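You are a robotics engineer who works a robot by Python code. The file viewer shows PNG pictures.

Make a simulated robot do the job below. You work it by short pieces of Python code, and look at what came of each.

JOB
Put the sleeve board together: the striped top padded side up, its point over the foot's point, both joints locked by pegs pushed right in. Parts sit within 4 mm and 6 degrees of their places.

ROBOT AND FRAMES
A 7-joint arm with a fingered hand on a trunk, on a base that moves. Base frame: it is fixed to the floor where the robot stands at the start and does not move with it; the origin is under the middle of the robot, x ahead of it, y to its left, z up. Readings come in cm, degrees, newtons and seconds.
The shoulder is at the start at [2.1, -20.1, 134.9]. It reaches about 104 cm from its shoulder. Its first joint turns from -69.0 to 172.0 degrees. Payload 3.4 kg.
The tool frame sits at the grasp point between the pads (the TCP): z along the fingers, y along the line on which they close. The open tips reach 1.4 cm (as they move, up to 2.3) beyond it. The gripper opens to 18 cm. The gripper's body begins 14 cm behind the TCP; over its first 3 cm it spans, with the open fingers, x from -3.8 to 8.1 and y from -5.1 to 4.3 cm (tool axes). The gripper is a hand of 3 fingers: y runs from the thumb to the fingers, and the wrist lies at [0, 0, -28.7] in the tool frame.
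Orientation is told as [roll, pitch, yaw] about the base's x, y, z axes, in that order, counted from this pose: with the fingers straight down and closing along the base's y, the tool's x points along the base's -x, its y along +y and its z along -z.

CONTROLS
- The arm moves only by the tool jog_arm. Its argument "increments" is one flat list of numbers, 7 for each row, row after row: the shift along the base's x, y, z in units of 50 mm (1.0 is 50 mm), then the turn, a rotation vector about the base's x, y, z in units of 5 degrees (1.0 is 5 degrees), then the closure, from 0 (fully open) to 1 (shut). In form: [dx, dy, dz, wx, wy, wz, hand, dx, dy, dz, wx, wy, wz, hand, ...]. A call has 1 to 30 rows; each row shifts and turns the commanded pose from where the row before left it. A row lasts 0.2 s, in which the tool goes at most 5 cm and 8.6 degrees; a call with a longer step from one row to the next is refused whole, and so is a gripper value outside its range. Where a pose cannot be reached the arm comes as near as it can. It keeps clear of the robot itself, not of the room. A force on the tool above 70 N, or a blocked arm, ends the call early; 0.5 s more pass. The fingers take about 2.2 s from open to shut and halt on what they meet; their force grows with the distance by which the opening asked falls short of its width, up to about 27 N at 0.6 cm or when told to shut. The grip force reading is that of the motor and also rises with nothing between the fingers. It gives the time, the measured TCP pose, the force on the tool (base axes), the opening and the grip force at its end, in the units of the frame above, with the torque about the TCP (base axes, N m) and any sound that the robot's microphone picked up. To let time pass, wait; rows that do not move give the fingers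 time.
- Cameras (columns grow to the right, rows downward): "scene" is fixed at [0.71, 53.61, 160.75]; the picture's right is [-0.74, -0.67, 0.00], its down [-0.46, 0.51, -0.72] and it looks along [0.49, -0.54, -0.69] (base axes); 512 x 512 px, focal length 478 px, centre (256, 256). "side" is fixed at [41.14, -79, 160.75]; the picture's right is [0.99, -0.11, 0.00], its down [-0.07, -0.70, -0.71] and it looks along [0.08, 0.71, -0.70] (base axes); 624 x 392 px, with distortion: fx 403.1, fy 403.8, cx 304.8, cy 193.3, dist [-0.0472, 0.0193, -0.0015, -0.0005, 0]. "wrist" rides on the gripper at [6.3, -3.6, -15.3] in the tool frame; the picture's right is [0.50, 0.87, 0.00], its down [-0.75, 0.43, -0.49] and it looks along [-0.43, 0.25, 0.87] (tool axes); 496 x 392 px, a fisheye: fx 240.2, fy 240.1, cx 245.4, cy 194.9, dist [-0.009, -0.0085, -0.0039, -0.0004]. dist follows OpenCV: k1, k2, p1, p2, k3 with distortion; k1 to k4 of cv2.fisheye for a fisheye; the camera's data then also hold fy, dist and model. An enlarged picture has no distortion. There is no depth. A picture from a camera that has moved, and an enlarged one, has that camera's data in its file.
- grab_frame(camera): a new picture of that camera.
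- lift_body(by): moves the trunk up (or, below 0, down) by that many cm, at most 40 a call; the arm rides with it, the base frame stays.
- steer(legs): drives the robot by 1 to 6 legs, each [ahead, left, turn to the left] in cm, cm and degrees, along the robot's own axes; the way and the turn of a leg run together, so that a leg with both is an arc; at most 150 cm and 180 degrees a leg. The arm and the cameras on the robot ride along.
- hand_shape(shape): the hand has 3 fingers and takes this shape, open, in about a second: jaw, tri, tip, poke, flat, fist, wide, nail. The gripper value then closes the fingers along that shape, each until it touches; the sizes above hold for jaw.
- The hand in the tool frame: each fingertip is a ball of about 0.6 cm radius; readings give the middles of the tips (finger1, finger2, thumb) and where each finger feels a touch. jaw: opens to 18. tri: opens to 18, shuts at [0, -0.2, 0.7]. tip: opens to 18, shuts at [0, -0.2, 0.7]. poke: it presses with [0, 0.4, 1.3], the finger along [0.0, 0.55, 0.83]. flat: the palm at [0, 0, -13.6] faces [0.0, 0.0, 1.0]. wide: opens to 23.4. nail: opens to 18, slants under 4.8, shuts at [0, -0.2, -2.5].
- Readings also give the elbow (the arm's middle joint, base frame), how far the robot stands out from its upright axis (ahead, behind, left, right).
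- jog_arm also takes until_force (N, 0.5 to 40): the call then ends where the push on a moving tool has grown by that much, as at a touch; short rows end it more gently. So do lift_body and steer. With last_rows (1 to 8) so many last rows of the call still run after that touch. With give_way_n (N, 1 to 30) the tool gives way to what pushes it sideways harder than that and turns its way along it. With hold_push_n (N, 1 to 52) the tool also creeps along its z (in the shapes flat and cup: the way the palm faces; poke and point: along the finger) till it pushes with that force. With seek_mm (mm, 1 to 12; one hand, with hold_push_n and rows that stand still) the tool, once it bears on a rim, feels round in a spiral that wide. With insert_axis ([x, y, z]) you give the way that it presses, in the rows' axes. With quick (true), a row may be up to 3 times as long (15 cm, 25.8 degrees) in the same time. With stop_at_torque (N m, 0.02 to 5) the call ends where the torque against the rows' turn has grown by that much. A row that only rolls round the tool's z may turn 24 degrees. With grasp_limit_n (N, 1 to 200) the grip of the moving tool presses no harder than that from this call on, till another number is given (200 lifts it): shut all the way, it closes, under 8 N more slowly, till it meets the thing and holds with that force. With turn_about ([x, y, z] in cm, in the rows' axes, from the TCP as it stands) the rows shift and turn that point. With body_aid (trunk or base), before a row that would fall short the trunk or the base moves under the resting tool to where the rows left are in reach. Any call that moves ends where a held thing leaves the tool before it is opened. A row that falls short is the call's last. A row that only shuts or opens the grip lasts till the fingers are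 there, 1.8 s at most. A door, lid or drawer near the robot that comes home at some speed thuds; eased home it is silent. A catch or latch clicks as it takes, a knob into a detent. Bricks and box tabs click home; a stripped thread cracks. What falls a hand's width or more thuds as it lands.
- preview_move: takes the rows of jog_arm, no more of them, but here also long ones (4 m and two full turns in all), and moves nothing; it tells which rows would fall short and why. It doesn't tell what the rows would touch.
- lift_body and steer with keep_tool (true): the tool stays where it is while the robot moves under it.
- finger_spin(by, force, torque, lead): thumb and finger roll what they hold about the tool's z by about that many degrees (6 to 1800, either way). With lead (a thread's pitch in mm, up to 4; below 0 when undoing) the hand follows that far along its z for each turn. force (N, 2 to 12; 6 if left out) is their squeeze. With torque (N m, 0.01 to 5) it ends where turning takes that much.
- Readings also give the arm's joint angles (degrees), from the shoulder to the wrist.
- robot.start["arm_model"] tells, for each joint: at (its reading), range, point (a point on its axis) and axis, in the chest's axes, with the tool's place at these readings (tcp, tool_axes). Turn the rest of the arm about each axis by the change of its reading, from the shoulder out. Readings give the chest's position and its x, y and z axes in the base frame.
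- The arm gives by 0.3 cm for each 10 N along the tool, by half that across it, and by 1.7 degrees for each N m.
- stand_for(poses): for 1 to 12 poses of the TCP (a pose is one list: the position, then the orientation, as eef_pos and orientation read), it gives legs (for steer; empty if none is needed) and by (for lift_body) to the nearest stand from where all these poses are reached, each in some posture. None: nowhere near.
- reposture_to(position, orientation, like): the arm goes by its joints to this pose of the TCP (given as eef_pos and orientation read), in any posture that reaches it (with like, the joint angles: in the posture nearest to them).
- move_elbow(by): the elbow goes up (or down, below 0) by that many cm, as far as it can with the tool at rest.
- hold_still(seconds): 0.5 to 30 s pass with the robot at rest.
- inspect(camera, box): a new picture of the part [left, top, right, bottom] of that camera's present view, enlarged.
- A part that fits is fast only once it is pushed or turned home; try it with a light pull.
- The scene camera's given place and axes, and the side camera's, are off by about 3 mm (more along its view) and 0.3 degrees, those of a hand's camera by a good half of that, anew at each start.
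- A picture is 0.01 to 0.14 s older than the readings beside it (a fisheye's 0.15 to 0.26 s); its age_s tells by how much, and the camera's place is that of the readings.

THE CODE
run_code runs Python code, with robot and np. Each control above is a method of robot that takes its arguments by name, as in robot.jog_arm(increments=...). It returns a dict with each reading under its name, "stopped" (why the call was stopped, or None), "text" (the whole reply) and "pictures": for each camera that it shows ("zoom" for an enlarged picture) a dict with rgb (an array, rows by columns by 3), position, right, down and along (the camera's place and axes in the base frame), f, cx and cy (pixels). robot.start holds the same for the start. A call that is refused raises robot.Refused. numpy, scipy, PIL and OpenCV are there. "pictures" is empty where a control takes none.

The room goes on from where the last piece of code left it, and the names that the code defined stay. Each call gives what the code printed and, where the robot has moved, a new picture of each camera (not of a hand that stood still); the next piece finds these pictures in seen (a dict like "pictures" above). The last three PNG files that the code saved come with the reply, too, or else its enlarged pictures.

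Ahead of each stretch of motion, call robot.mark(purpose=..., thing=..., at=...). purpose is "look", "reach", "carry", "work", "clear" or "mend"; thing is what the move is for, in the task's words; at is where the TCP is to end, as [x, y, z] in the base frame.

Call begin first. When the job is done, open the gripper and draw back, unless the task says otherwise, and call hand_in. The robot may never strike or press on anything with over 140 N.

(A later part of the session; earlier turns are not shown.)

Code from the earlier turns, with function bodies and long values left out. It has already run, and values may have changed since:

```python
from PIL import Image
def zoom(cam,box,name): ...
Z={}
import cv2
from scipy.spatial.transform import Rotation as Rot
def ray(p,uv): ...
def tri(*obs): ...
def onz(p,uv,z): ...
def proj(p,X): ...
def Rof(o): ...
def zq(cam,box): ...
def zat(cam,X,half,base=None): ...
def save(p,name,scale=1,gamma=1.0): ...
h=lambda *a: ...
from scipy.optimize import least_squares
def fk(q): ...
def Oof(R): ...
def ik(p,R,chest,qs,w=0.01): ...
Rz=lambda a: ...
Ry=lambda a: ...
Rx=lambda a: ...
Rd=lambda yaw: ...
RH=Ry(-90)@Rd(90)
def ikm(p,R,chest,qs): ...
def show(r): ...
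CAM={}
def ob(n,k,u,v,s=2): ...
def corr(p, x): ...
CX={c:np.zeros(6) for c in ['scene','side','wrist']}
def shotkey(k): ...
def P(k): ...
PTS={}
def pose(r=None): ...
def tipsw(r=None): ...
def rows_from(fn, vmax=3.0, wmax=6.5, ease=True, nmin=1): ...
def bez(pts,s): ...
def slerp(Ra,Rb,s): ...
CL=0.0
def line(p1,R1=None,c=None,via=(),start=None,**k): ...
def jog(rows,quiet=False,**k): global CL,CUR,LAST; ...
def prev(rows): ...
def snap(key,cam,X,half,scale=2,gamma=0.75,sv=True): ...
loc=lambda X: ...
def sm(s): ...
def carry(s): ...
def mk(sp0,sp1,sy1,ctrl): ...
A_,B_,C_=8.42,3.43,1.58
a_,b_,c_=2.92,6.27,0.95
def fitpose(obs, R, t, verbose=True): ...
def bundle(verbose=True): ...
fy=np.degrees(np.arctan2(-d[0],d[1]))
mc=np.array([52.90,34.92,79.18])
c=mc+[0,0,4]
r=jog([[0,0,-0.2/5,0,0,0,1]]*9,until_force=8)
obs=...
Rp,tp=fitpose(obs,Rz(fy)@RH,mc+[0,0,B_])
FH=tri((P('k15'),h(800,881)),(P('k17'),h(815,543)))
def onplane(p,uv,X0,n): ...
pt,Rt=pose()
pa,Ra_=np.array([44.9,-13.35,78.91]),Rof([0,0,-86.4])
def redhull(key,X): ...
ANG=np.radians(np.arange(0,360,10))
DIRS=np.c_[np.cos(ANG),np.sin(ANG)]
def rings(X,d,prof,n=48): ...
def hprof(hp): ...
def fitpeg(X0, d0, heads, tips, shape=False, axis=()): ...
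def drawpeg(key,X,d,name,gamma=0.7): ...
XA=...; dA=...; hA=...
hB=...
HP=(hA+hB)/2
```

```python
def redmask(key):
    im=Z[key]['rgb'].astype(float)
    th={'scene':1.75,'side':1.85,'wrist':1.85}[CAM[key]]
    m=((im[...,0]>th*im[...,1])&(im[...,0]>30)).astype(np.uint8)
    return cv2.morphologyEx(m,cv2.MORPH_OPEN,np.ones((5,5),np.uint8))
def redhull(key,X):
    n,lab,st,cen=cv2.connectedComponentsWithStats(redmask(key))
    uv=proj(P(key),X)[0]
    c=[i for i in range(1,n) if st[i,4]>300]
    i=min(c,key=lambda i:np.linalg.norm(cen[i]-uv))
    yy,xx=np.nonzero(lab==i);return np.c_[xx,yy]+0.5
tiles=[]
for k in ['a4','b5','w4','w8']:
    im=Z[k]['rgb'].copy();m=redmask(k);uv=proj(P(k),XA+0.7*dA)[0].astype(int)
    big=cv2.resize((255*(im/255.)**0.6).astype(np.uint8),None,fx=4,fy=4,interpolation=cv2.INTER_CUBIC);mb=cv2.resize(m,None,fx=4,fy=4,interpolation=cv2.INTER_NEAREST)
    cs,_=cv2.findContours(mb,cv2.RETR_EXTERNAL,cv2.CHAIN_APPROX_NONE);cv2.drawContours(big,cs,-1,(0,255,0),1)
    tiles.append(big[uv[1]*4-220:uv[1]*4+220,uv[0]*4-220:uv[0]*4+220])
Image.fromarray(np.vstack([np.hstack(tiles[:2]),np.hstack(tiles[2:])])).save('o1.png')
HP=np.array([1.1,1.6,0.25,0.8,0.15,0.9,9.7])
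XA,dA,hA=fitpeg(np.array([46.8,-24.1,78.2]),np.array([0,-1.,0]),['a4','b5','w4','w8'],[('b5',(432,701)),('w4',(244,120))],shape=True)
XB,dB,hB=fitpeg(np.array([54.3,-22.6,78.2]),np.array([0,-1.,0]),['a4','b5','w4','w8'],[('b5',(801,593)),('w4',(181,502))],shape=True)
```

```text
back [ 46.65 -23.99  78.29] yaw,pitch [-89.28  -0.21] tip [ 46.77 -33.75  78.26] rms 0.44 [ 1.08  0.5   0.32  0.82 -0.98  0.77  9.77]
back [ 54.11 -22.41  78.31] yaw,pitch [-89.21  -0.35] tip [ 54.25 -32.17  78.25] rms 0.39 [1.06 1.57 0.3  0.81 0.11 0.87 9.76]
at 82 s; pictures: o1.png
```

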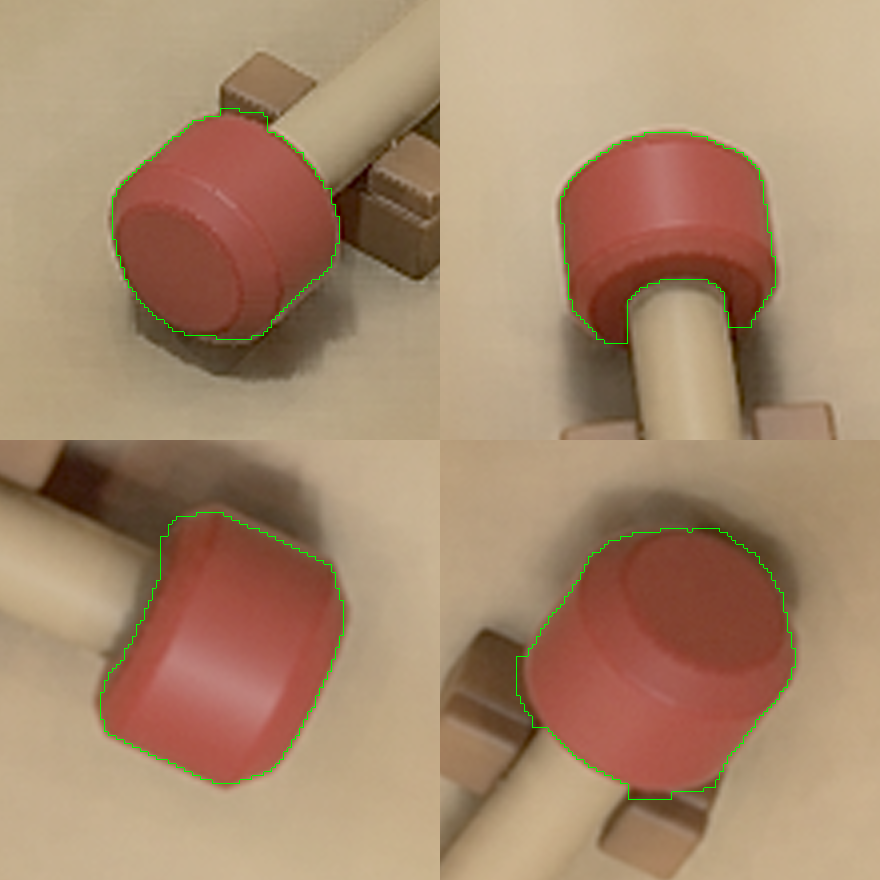

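```python
HP=np.array([1.07,1.58,0.3,0.81,0.12,0.87,9.77])
def handpts(p,R,c):
    r=12.3-11.7*c
    t=np.clip((r-0.6)/9,0,1.35)
    J=np.array([[3.4,-14.2],[5.8+2.0*t,-7.0-1.0*t],[2.6+6.2*t,-2.7-(0 if r<9.6 else 0.4*(r-9.6))],[r,0.7-(0 if r<9.6 else 0.6*(r-9.6))]])
    L=np.vstack([J[i]+np.linspace(0,1,6)[:,None]*(J[i+1]-J[i]) for i in range(3)])
    out=[np.c_[L[:,0]*np.cos(a),L[:,0]*np.sin(a),L[:,1]] for a in np.radians([30,150,270])]
    return np.vstack(out+[[[6.3,-3.6,-14]]])@R.T+p
def boxd(X,c,hs,yaw):
    q=np.abs((X-c)@Rz(yaw))-hs
    return (np.linalg.norm(np.maximum(q,0),axis=1)+np.minimum(q.max(1),0)).min()
POST=np.array([52.85,34.94,82.62])
BOX={'post':(POST,[C_,A_,B_],2),'ten':(POST,[c_,a_,b_],2),'foot':([53.2,26,77.65],[4.8,20.6,1.55],2),'top':([66.3,-19,79],[4.8,20.6,2.3],0),'table':([62,5,70],[23.7,60,6.2],0)}
def clear(f,n=41):
    best={}
    for s in np.linspace(0,1,n):
        X=handpts(*f(s))
        for k,b in BOX.items():
            d=boxd(X,np.array(b[0]),np.array(b[1]),b[2])-0.7
            if d<best.get(k,(99,))[0]: best[k]=(round(d,1),round(s,2))
    return best
p0,Ra=pose();p0=p0+[0,0,0.3]
gA=np.array([46.69,-24.8,78.92]);yawA=-179.4
pe=gA+[0,0,4.0]
def toPeg(s):
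    b=sm(s/0.62) ;a=np.clip((s-0.12)/0.86,0,1)
    R=Rz(2+(yawA-92)*a)@Ry(-109.9*(1-b))@Rd(90)
    p=bez([p0,p0+[-6,0,12],[56,28,104],[54,-10,100],pe+[0,0,10],pe],s)
    return p,R,0.05+0.75*sm((s-0.25)/0.6)
print(clear(toPeg))
rows=rows_from(toPeg,vmax=4.8,wmax=8.5,ease=False);print(len(rows))
big=np.array([np.r_[(toPeg(b)[0]-toPeg(a)[0])/5,Rot.from_matrix(toPeg(b)[1]@toPeg(a)[1].T).as_rotvec(degrees=True)/5,toPeg(b)[2]] for a,b in zip(np.linspace(0,1,30)[:-1],np.linspace(0,1,30)[1:])])
prev(np.vstack([big,[0,0,-0.8,0,0,0,0.8]]))
for s in np.linspace(0,1,11): print(round(s,1),toPeg(s)[0],toPeg(s)[0]-28.7*toPeg(s)[1][:,2])
```

```text
{'post': (np.float64(0.5), np.float64(0.0)), 'ten': (np.float64(2.8), np.float64(0.22)), 'foot': (np.float64(2.1), np.float64(0.0)), 'top': (np.float64(11.2), np.float64(1.0)), 'table': (np.float64(4.7), np.float64(0.0))}
38
would fall short: row 9, 10, 11, 12, 13, 14, 15, 16, 17, 18, 19, 20, 21, 22, 23, 24 (row 9: joint 2, 6 at its end (1 is at the shoulder); short by 0.5 cm and 3.0 degrees; another posture of the arm reaches the last pose; with body_aid the robot looks for a place from which the rows are in reach)
fingertips at the last pose, as now bent (base frame): [[55.6, -28.4, 78.2], [37.7, -28.6, 78.0], [46.6, -24.8, 78.4]]
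0.0 [50.93 34.93 88.26] [23.96 33.99 78.49]
0.1 [49.35 34.03 93.44] [21.32 33.05 87.35]
0.2 [49.64 30.81 97.03] [ 23.47  42.05 100.54]
0.3 [50.61 25.01 99.11] [ 36.64  44.81 114.49]
0.4 [51.47 16.98 99.82] [ 50.51  32.03 124.24]
0.5 [51.74  7.52 99.28] [ 54.25  12.26 127.48]
0.6 [51.27 -2.32 97.66] [ 51.41  -2.24 126.36]
0.7 [ 50.14 -11.41  95.09] [ 50.14 -11.41 123.79]
0.8 [ 48.65 -18.66  91.71] [ 48.65 -18.66 120.41]
0.9 [ 47.3  -23.27  87.62] [ 47.3  -23.27 116.32]
1.0 [ 46.69 -24.8   82.92] [ 46.69 -24.8  111.62]
at 84 s; pictures: scene, wrist, side
```

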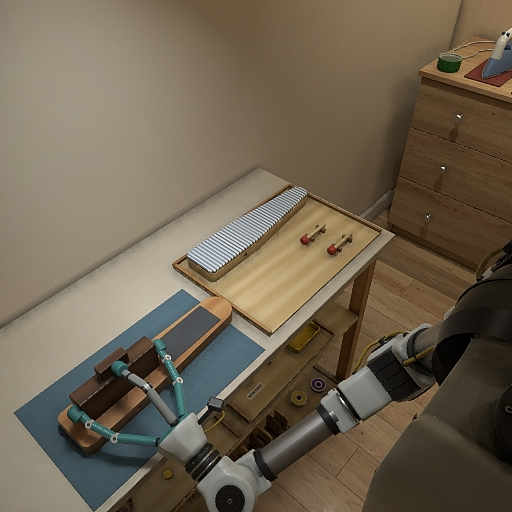

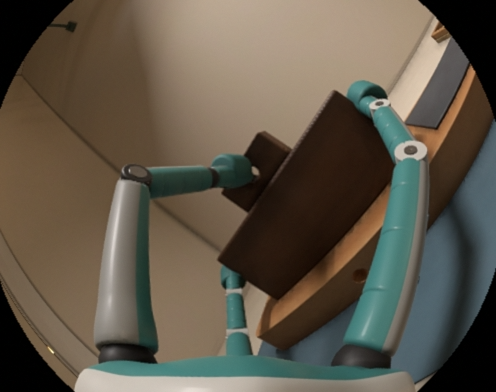

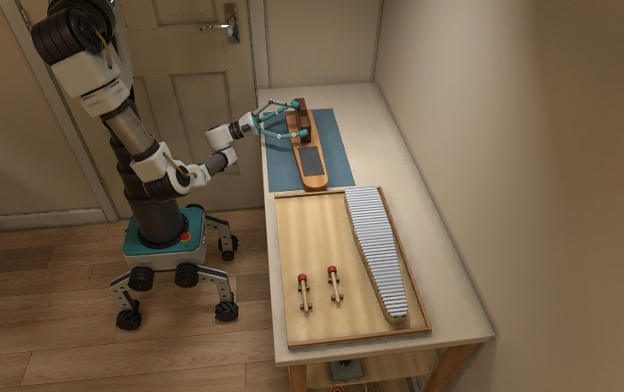

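```python
def mk2(sp,zmid,az,xm=54):
    def f(s):
        b=sm(s/sp)*0.5+0.5*min(1,s/sp);a=np.clip((s-0.14)/0.84,0,1)
        A=2+az*np.sin(np.pi*min(1,s/sp))
        R=Rz(A)@Ry(-109.9*(1-b))@Rd(92+(yawA-92)*a-A)
        p=bez([p0,p0+[-7,0,11],[xm,30,zmid+4],[xm+2,-10,zmid-4],pe+[0,0,6],pe],s)
        return p,R,0.05+0.75*sm((s-0.2)/0.6)
    return f
def coarse(f,n=29):
    ss=np.linspace(0,1,n+1)
    return np.array([np.r_[(f(b)[0]-f(a)[0])/5,Rot.from_matrix(f(b)[1]@f(a)[1].T).as_rotvec(degrees=True)/5,f(b)[2]] for a,b in zip(ss[:-1],ss[1:])])
for args in [(0.9,96,10),(0.97,96,0),(0.75,96,20),(0.9,96,-10,58)]:
    f=mk2(*args);print(args,clear(f));prev(np.vstack([coarse(f),[0,0,-0.8,0,0,0,0.8]]))
```

```text
(0.9, 96, 10) {'post': (np.float64(0.5), np.float64(0.0)), 'ten': (np.float64(5.7), np.float64(0.0)), 'foot': (np.float64(2.1), np.float64(0.0)), 'top': (np.float64(10.9), np.float64(0.85)), 'table': (np.float64(4.7), np.float64(0.0))}
every row is in reach
fingertips at the last pose, as now bent (base frame): [[55.6, -28.4, 78.2], [37.7, -28.6, 78.0], [46.6, -24.8, 78.4]]
(0.97, 96, 0) {'post': (np.float64(0.5), np.float64(0.0)), 'ten': (np.float64(5.7), np.float64(0.0)), 'foot': (np.float64(2.1), np.float64(0.0)), 'top': (np.float64(11.0), np.float64(0.85)), 'table': (np.float64(4.7), np.float64(0.0))}
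every row is in reach
fingertips at the last pose, as now bent (base frame): [[55.6, -28.4, 78.2], [37.7, -28.5, 78.0], [46.6, -24.8, 78.4]]
(0.75, 96, 20) {'post': (np.float64(0.4), np.float64(0.02)), 'ten': (np.float64(5.7), np.float64(0.0)), 'foot': (np.float64(2.1), np.float64(0.0)), 'top': (np.float64(10.9), np.float64(0.82)), 'table': (np.float64(4.7), np.float64(0.0))}
every row is in reach
fingertips at the last pose, as now bent (base frame): [[55.6, -28.4, 78.2], [37.7, -28.6, 78.0], [46.6, -24.8, 78.4]]
(0.9, 96, -10, 58) {'post': (np.float64(0.3), np.float64(0.1)), 'ten': (np.float64(4.7), np.float64(0.15)), 'foot': (np.float64(2.1), np.float64(0.0)), 'top': (np.float64(10.3), np.float64(0.8)), 'table': (np.float64(4.7), np.float64(0.0))}
every row is in reach
fingertips at the last pose, as now bent (base frame): [[55.6, -28.4, 78.2], [37.7, -28.6, 78.0], [46.5, -24.8, 78.4]]
at 87 s; pictures: scene, wrist, side
```

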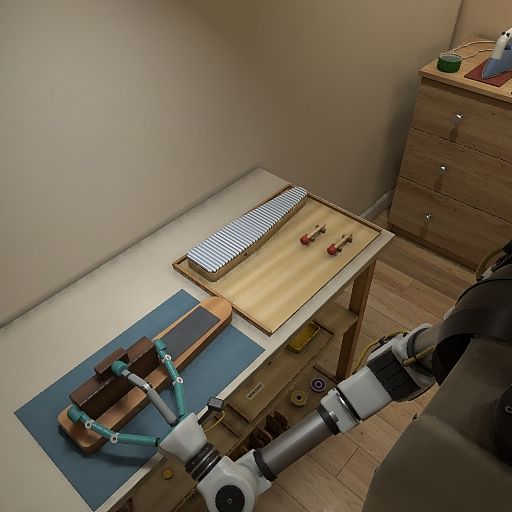

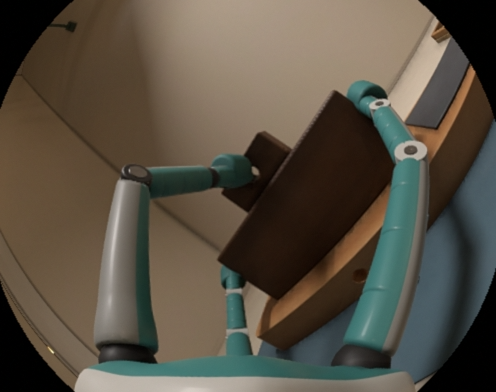

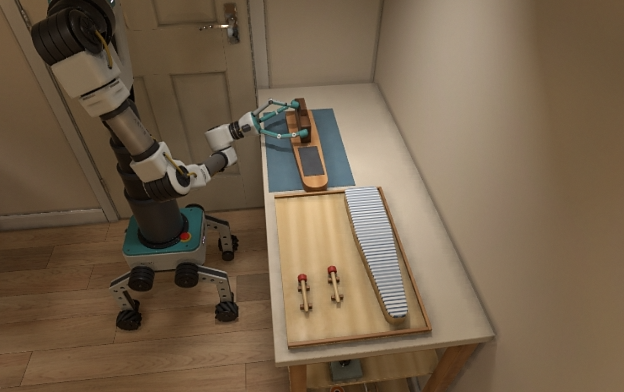

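```python
robot.mark(purpose='clear',thing='post',at=[48,32,96])
p0,Ra=pose()
f=mk2(0.9,96,10)
r1=rows_from(lambda s:f(0.12*s),vmax=1.2,wmax=3,ease=False);r1[:,6]=0.03
r2=rows_from(lambda s:f(0.12+0.21*s),vmax=3,wmax=7,ease=False)
print(len(r1),len(r2))
r=jog(np.vstack([[0,0,0,0,0,0,0.03],r1,r2]));print(r['stopped'])
if not r['stopped']:
    robot.mark(purpose='reach',thing='first peg',at=[46.7,-24.8,78.9])
    r3=rows_from(lambda s:f(0.33+0.67*s),vmax=4,wmax=8.3);print(len(r3))
    r=jog(r3);print(r['stopped'],tipsw())
```

```text
6 11
clock: 92.0
eef_pos: [50.02, 23.5, 96.02]
orientation: [-46.5, -64.1, 61.1]
ft_force: [-0.1, -0.2, -1.4]
torque: [0.01, 0.01, -0.04]
finger_gap: 18.52
finger_force: 6.5
shape: wide
fingertips: [[8.54, 4.92, 0.36], [-8.52, 4.86, 0.33], [0.02, -10.11, 0.28]]
joint angles: [11.6, 35.5, -58.8, 133.7, -35.5, -66.2, -45.8]
elbow: [7.31, -11.11, 92.66]
joints allow a turn about the tool's z of: [120.0, -190.0]
None
30
clock: 98.7
eef_pos: [46.48, -24.71, 82.83]
orientation: [0.4, 0.5, -179.3]
ft_force: [0.3, -0.2, -0.5]
torque: [0.02, -0.03, -0.03]
finger_gap: 4.65
finger_force: 0.0
shape: wide
fingertips: [[2.65, 1.49, 0.62], [-2.56, 1.57, 0.68], [0.04, -2.98, 0.73]]
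joint angles: [21.6, 59.9, -15.3, 98.6, 62.0, -100.0, 104.5]
elbow: [9.61, -23.97, 107.13]
joints allow a turn about the tool's z of: [80.0, -280.0]
None [[ 49.15 -26.17  82.24]
 [ 43.95 -26.32  82.14]
 [ 46.49 -21.73  82.08]]
at 99 s; pictures: scene, wrist, side
```

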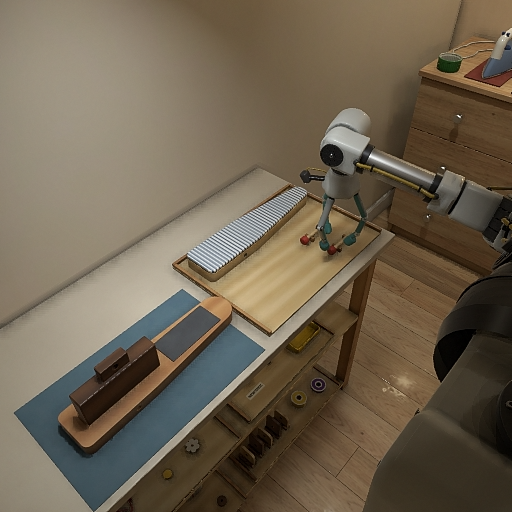

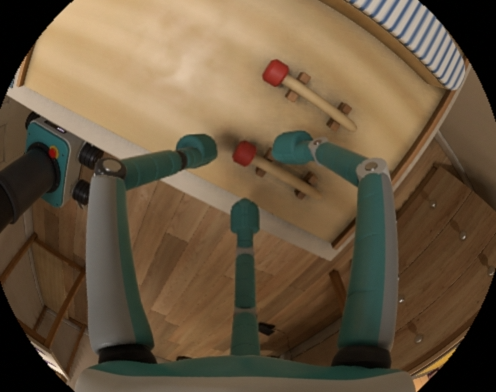

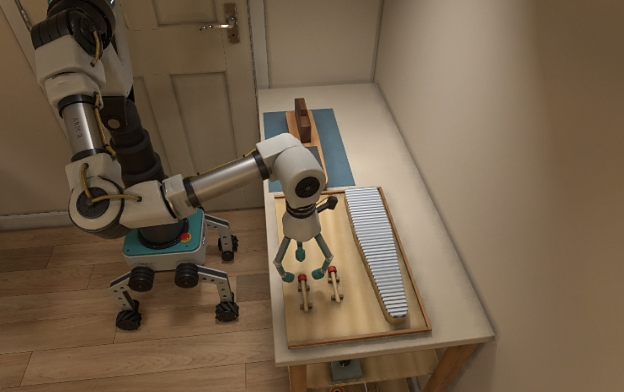

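```python
r=robot.hold_still(seconds=0.5);LAST=r;print(r['eef_pos'],r['orientation'])
snap('p1','wrist',[48,-28,78.3],62)
snap('p2','scene',[51,34.8,83],45,gamma=0.6)
snap('p3','side',[52,34.8,84],52)
print(proj(P('p1'),[XA+0.79*dA,XA+9.77*dA]+[PTS[n] for n in ['cAh+','cAh-','cAt+','cAt-','cBh+','cBh-','cBt+','cBt-']])*2)
```

```text
[46.48, -24.7, 82.8] [0.4, 0.4, -179.2]
[[ 176.8   477.74]
 [ 750.43  791.  ]
 [ 387.78  494.46]
 [ 301.06  621.79]
 [ 690.35  667.27]
 [ 598.71  780.81]
 [ 662.34 -174.65]
 [ 548.77    7.79]
 [1006.55   74.81]
 [ 883.4   234.77]]
at 99 s; pictures: scene, wrist, side, p1.png, p2.png, p3.png
```

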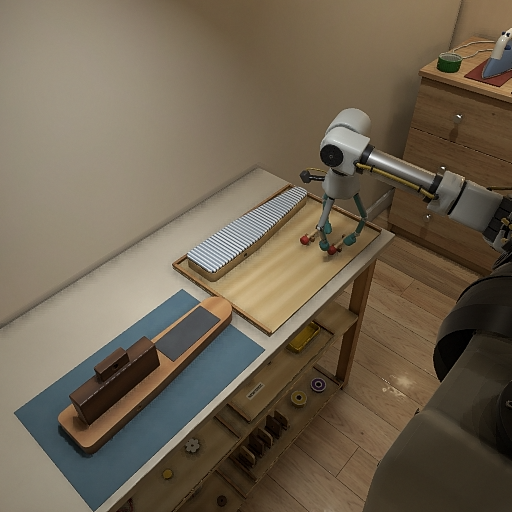

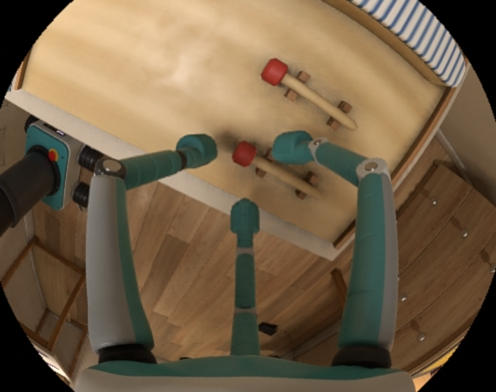

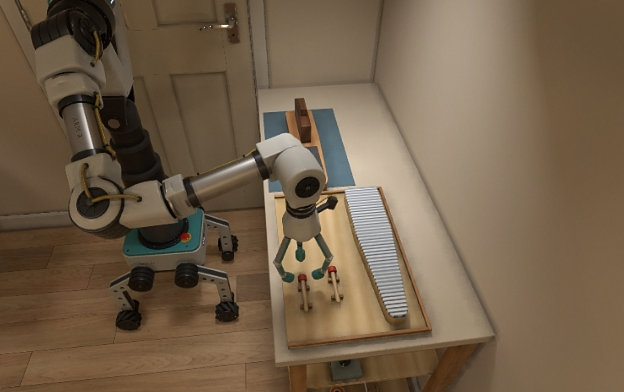

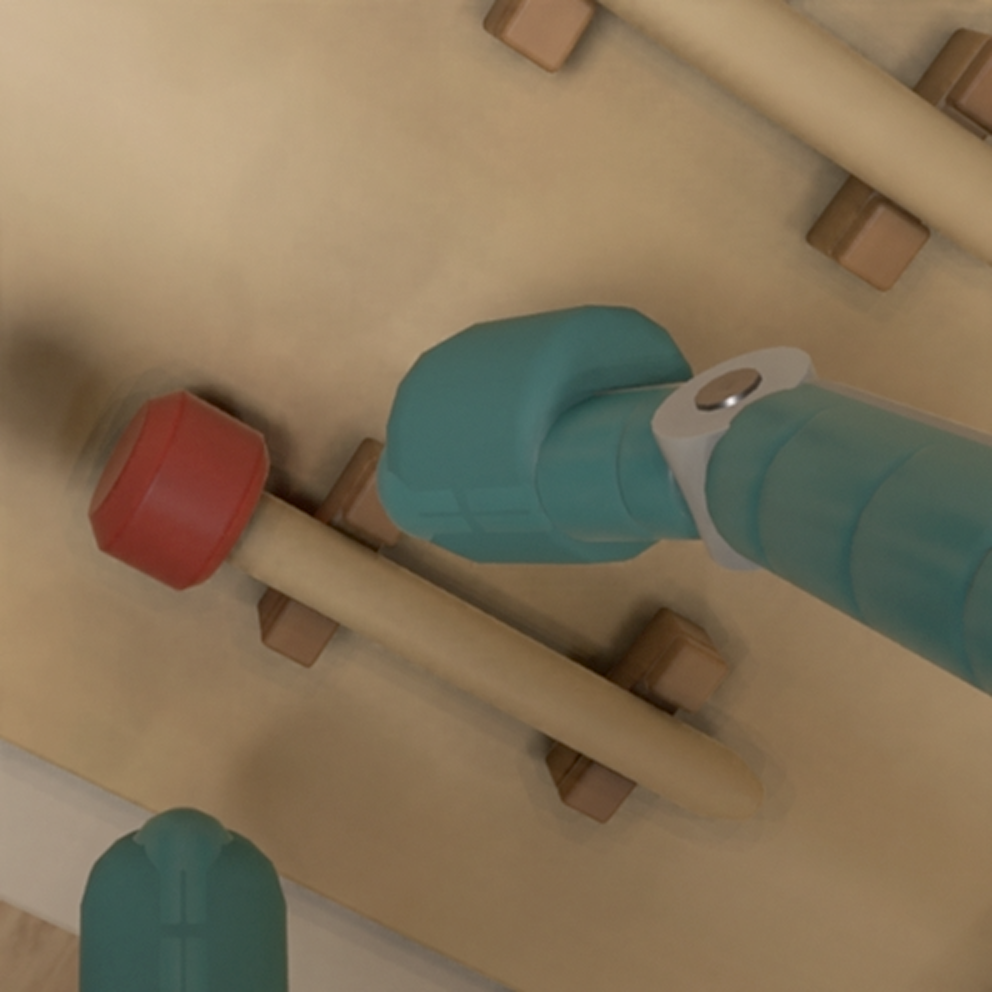

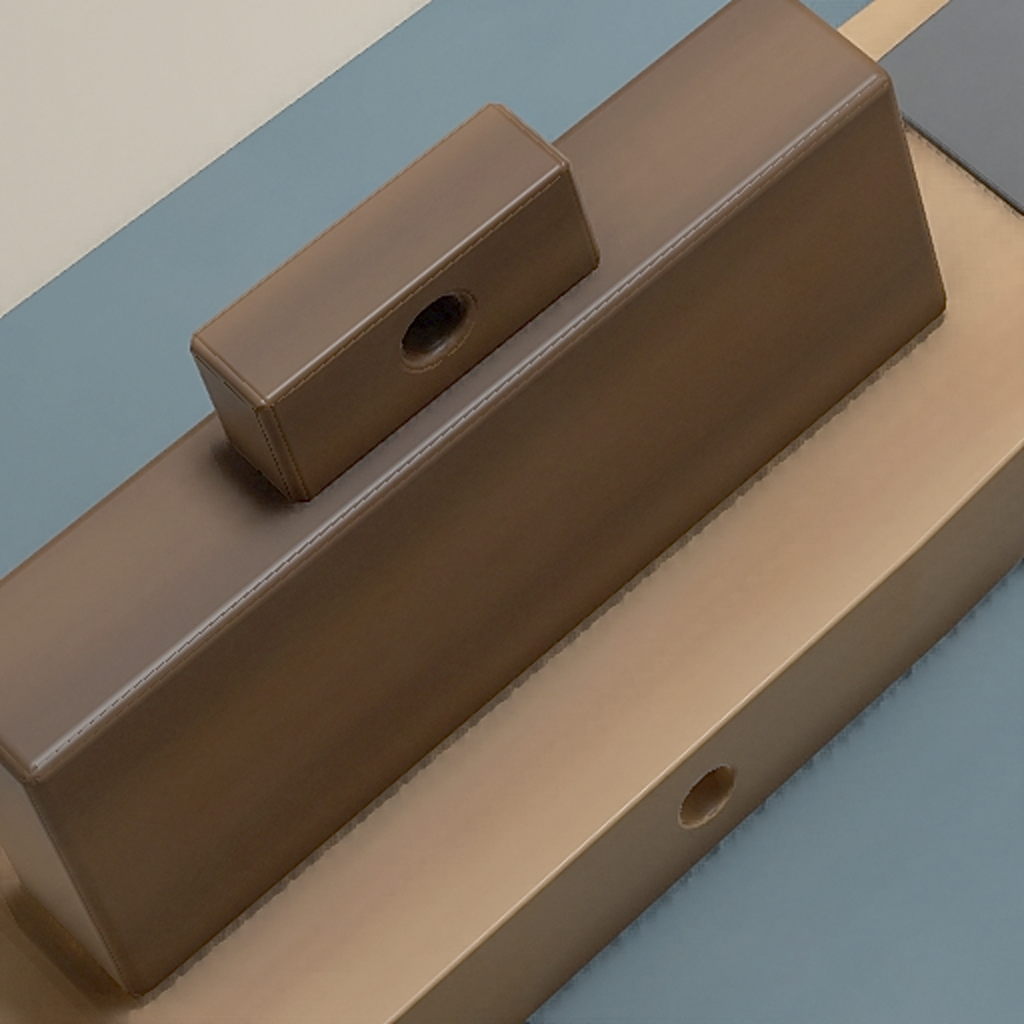

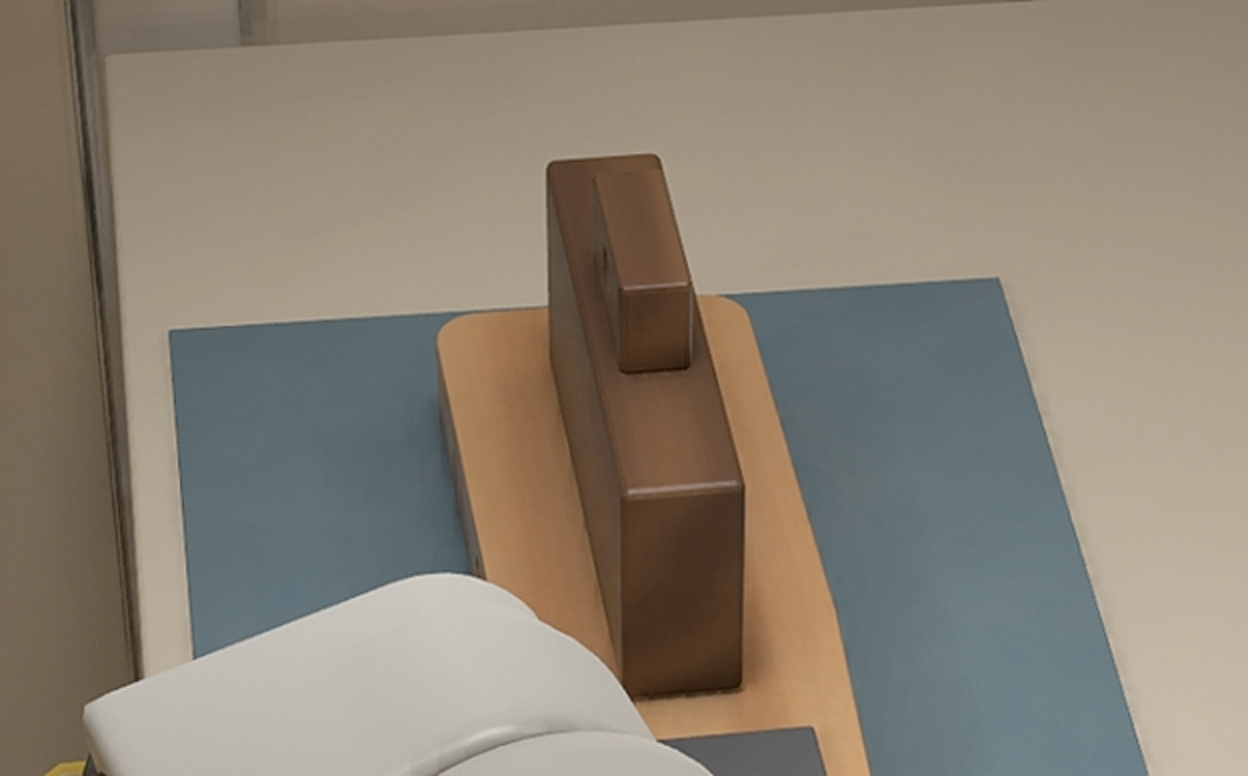

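```python
for n,uv in [('cAh-',(300,632)),('cAt+',(689,675)),('cAt-',(597,790)),('cBt-',(886,246))]: ob(n,'p1',*uv)
bundle(False)
XA,dA,_=fitpeg(XA,dA,['a4','b5','w4','w8','p1'],[('b5',(432,701)),('w4',(244,120))])
XB,dB,_=fitpeg(XB,dB,['a4','b5','w4','w8'],[('b5',(801,593)),('w4',(181,502))])
# head as the wrist camera sees it from the present pose reading
p1c=corr(Z['p1'],CX['wrist']);hc=XA+0.79*dA
o,d=ray(p1c,proj(P('p1'),hc)[0]);hw=o+d*(hc[2]-o[2])/d[2];print('head',hc,'by wrist',hw)
gA=(hc+hw)/2+[0,0,0.65]
r=jog(np.vstack([line(gA,Rd(-179.4),via=[[gA[0],gA[1],81]],vmax=0.5),[[0,0,0,0,0,0,CL]]*2]),until_force=2.5);print(r['stopped'],gA,tipsw())
snap('p4','wrist',hc+[0,-2,0],62)
```

```text
rms 0.38512399844706235 {'scene': array([-0.02,  0.04,  0.08,  0.1 , -0.24, -0.07]), 'side': array([-0.03,  0.15, -0.16, -0.04,  0.15, -0.21]), 'wrist': array([-0.01,  0.19, -0.34, -0.04, -0.04,  0.15])}
[[-0.04  0.02 -0.04  0.02 -0.05  0.01]
 [ 0.06  0.   -0.01 -0.01  0.03  0.07]
 [-0.01  0.02  0.1   0.03  0.03  0.04]
 [ 0.02  0.01 -0.   -0.02 -0.03 -0.03]
 [-0.04  0.03 -0.06 -0.04 -0.01 -0.  ]
 [ 0.01 -0.05  0.02  0.01  0.01 -0.03]]
back [ 46.61 -24.01  78.33] yaw,pitch [-89.21  -0.32] tip [ 46.74 -33.77  78.27] rms 0.47 
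back [ 54.09 -22.42  78.33] yaw,pitch [-89.22  -0.35] tip [ 54.22 -32.19  78.27] rms 0.39 
head [ 46.62 -24.8   78.32] by wrist [ 46.57 -24.81  78.32]
clock: 101.8
eef_pos: [46.74, -24.97, 79.0]
orientation: [-0.1, -0.2, -179.6]
ft_force: [0.5, -0.8, 0.2]
mean force: [-0.15, 0.59, -0.12]
torque: [-0.04, 0.03, 0.03]
finger_gap: 4.65
finger_force: 0.1
shape: wide
fingertips: [[2.65, 1.49, 0.62], [-2.56, 1.57, 0.68], [0.04, -2.98, 0.73]]
joint angles: [20.9, 57.7, -17.1, 94.7, 59.7, -96.7, 102.7]
elbow: [9.87, -23.31, 105.94]
joints allow a turn about the tool's z of: [90.0, -280.0]
None [ 46.59 -24.8   78.97] [[ 49.4  -26.44  78.37]
 [ 44.19 -26.56  78.33]
 [ 46.76 -21.99  78.28]]
at 102 s; pictures: scene, wrist, side, p4.png
```

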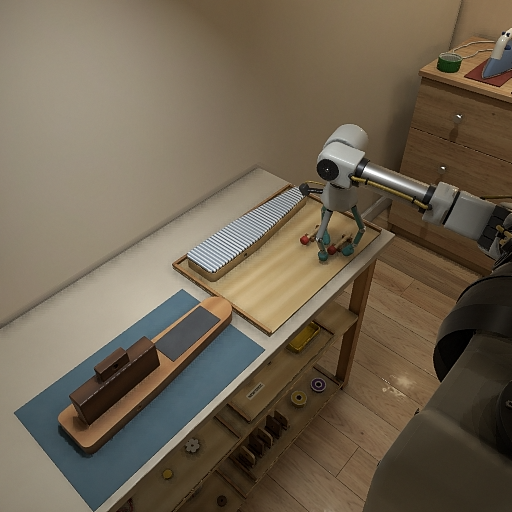

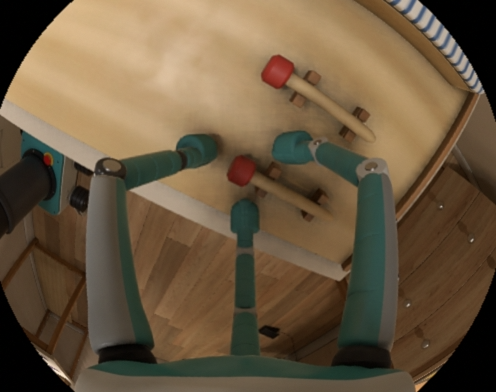

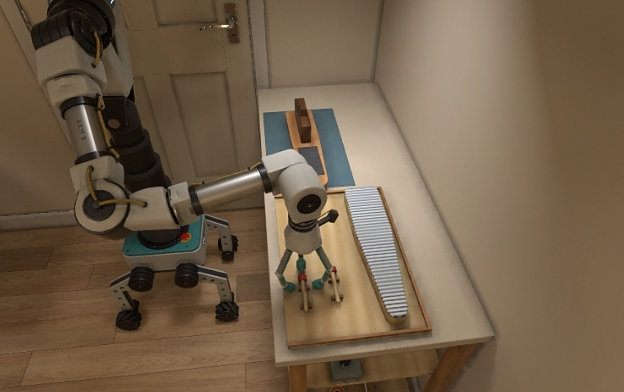

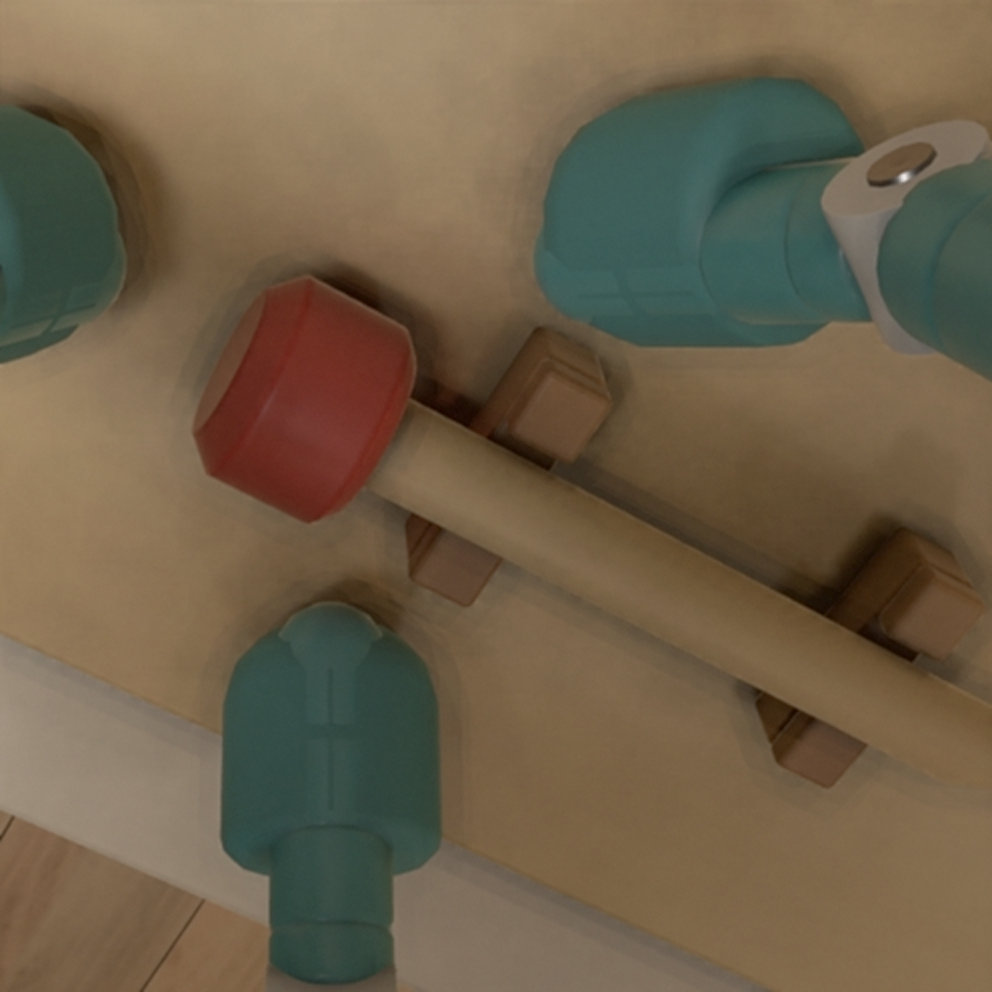

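```python
r=jog([[-0.11/5,0.06/5,-0.05/5,0,0,0,0.8]]+[[0,0,0,0,0,0,1.0]]*5,grasp_limit_n=10);print(tipsw())
snap('p5','wrist',hc+[0,-3,0],70)
snap('p6','side',hc+[0,-3,0],52)
```

```text
clock: 104.3
eef_pos: [46.63, -24.72, 78.95]
orientation: [-0.1, -0.2, -179.6]
ft_force: [0.4, -0.1, -0.2]
mean force: [0.44, 0.0, 0.18]
torque: [0.02, 0.03, 0.0]
finger_gap: 1.83
finger_force: 9.7
shape: wide
fingertips: [[1.21, 0.78, 0.68], [-1.32, 0.79, 0.71], [0.02, -1.31, 0.69]]
touch: [[0.99, 0.45, 0.65], [-1.13, 0.6, 0.7], [-0.01, -0.94, 0.77]]
joint angles: [20.6, 57.7, -17.0, 95.0, 59.7, -96.7, 102.9]
elbow: [9.49, -23.12, 105.41]
joints allow a turn about the tool's z of: [90.0, -280.0]
[[ 47.84 -25.49  78.26]
 [ 45.31 -25.52  78.24]
 [ 46.64 -23.41  78.26]]
at 104 s; pictures: scene, wrist, side, p5.png, p6.png
```

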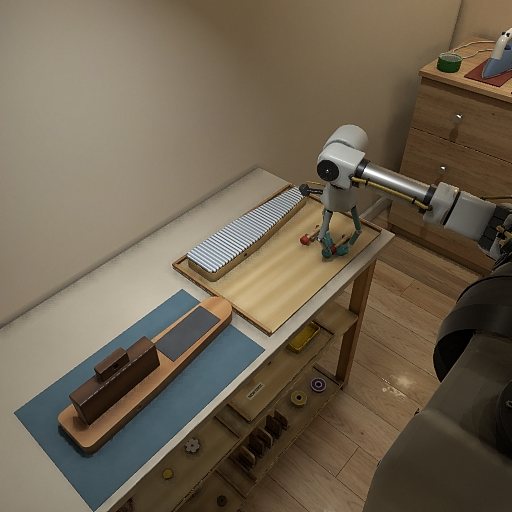

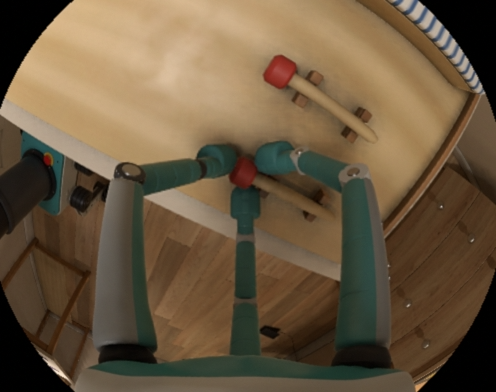

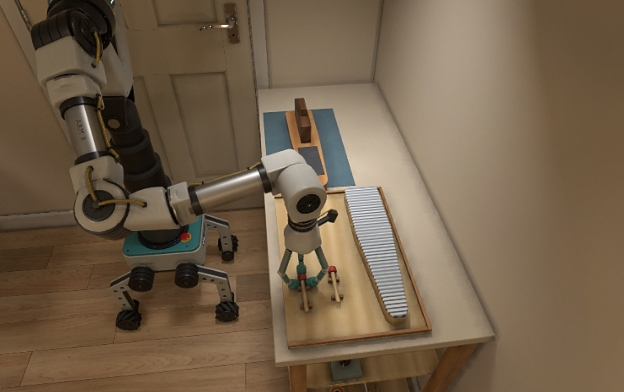

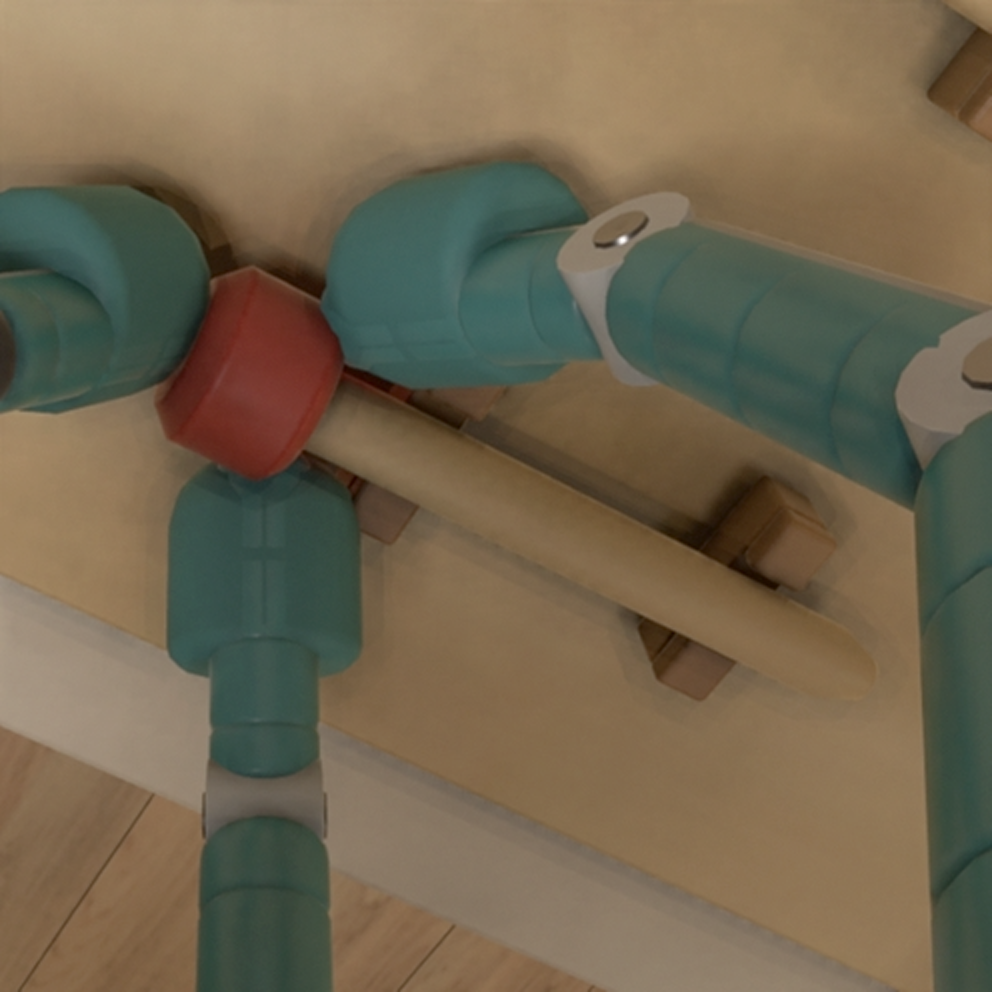

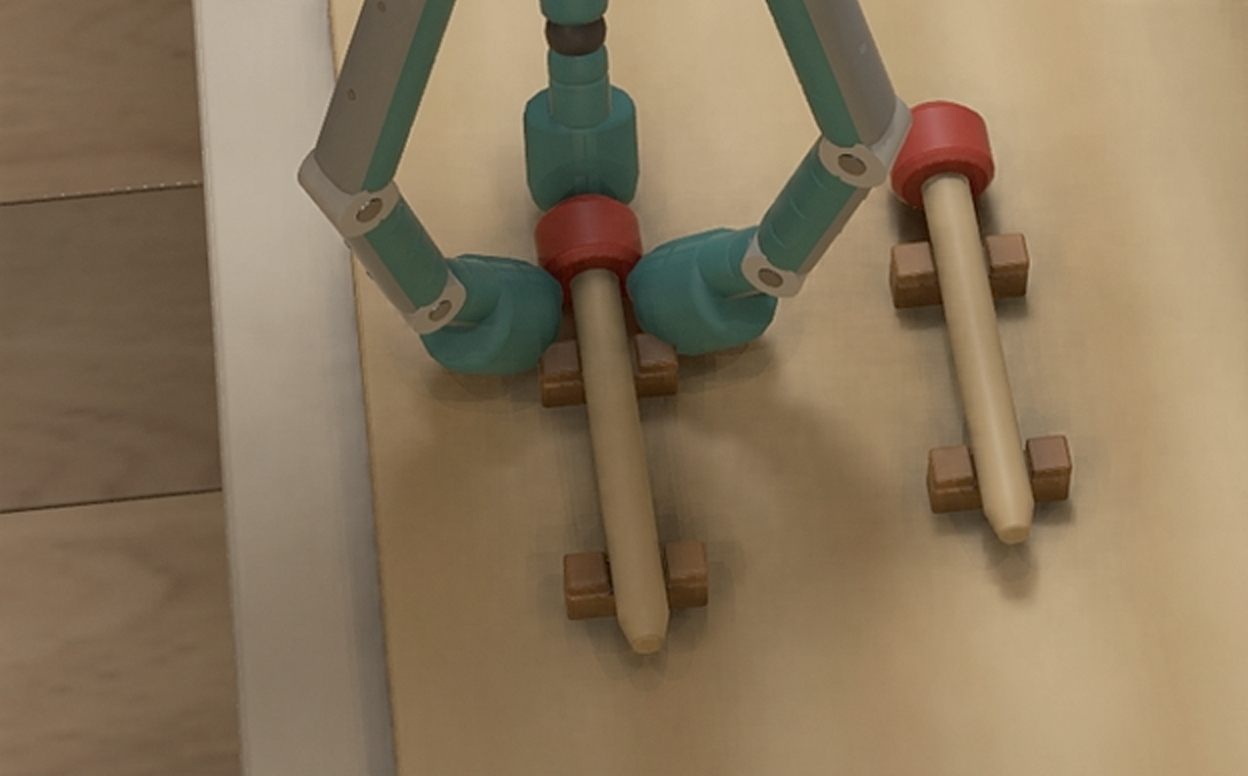

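```python
FH=tri((P('k15'),h(800,881)),(P('k17'),h(815,543)))[0];print(FH, proj(P('p2'),FH)*2)
ux=Rz(fy)[:,0];uy=Rz(fy)[:,1]
p0,Ra=pose();tipT=Ra.T@(XA+HP[6]*dA-p0);print('tip in tool',tipT)
Rb=Rd(fy-90);pe=FH-1.6*ux-Rb@[0,tipT[1],0.68]+[0,0,0.3];print(pe)
def toHole(s):
    return bez([p0,p0+[0,0,9],p0+[-3,6,12],[37,12,88],pe+[-1,0,9],pe+[-0.5,0,5],pe],s),slerp(Ra,Rb,sm((s-0.15)/0.7)),1.0
def pegclear(f):
    out={}
    for s in np.linspace(0,1,61):
        p,R,_=f(s);X=np.array([[0,y,0.68] for y in np.linspace(0,9,7)])@R.T+p
        for k,b in BOX.items():
            d=boxd(X,np.array(b[0]),np.array(b[1]),b[2])-0.5
            if d<out.get(k,(99,))[0]: out[k]=(round(float(d),1),round(float(s),2))
    return out
print(pegclear(toHole))
ra=rows_from(lambda s:toHole(0.04*s),vmax=0.8,ease=False)
rb=rows_from(lambda s:toHole(0.04+0.96*s),vmax=3.6,wmax=7)
print(len(ra),len(rb))
pv=prev(np.vstack([coarse(toHole,28),np.r_[ux*1.6,0,0,0,1]]))
```

```text
[48.15 34.7  77.56] [[707.61 795.77]]
tip in tool [0.05 9.06 0.66]
[37.5  34.33 78.54]
{'post': (4.4, 0.98), 'ten': (4.9, 1.0), 'foot': (1.1, 1.0), 'top': (14.3, 0.0), 'table': (1.2, 1.0)}
3 21
every row is in reach
fingertips at the last pose, as now bent (base frame): [[46.2, 35.8, 77.8], [46.3, 33.3, 77.8], [44.1, 34.5, 77.8]]
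at 104 s; pictures: scene, wrist, side
```

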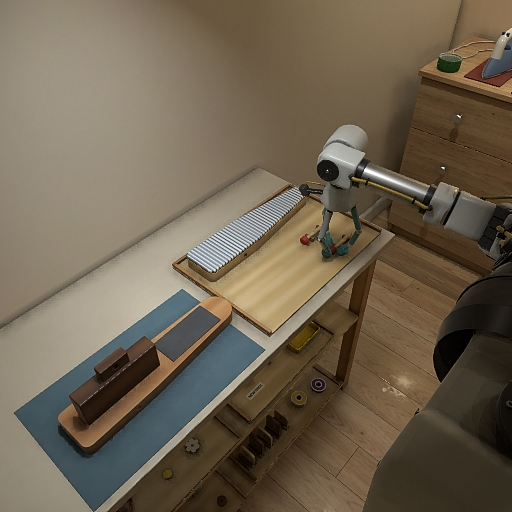

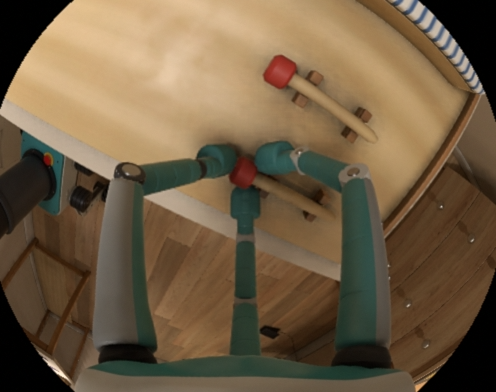

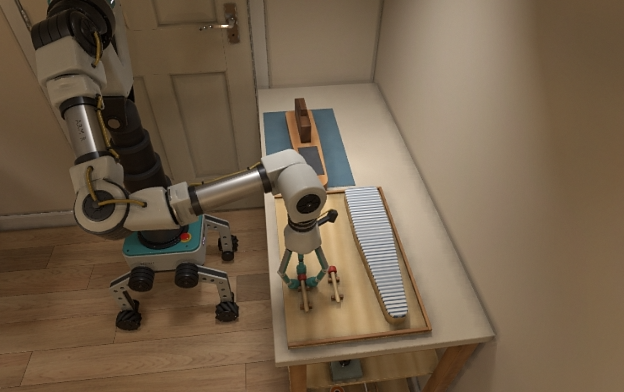

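```python
robot.mark(purpose='carry',thing='first peg to the foot\'s cross hole',at=[37.5,34.3,78.5])
rb=rows_from(lambda s:toHole(0.04+0.89*s),vmax=3.6,wmax=7)
rc=rows_from(lambda s:toHole(0.93+0.07*s),vmax=0.6,ease=False)
rows=np.vstack([ra,rb,rc,[[0,0,0,0,0,0,1]]*2]);print(len(rows))
r=jog(rows[:30]);print(r['stopped'])
snap('p7','wrist',FH-4*ux,85,gamma=0.6)
snap('p8','side',FH-4*ux,52,gamma=0.6)
snap('p9','scene',FH-4*ux,43,gamma=0.6)
```

```text
29
clock: 110.2
eef_pos: [37.48, 34.17, 78.58]
orientation: [0.0, 0.2, -88.1]
ft_force: [0.0, 0.1, -0.1]
mean force: [-0.4, -0.08, -0.26]
torque: [-0.01, -0.02, -0.01]
finger_gap: 1.8
finger_force: 10.6
shape: wide
fingertips: [[1.3, 0.73, 0.7], [-1.35, 0.67, 0.75], [0.0, -1.39, 0.7]]
touch: [[0.92, 0.46, 0.6], [-1.13, 0.4, 0.69], [-0.03, -1.05, 0.73]]
joint angles: [60.9, 21.0, -88.5, 119.4, 59.7, -95.4, 94.7]
elbow: [31.88, -2.02, 105.51]
joints allow a turn about the tool's z of: [90.0, -280.0]
None
at 110 s; pictures: scene, wrist, side, p7.png, p8.png, p9.png
```

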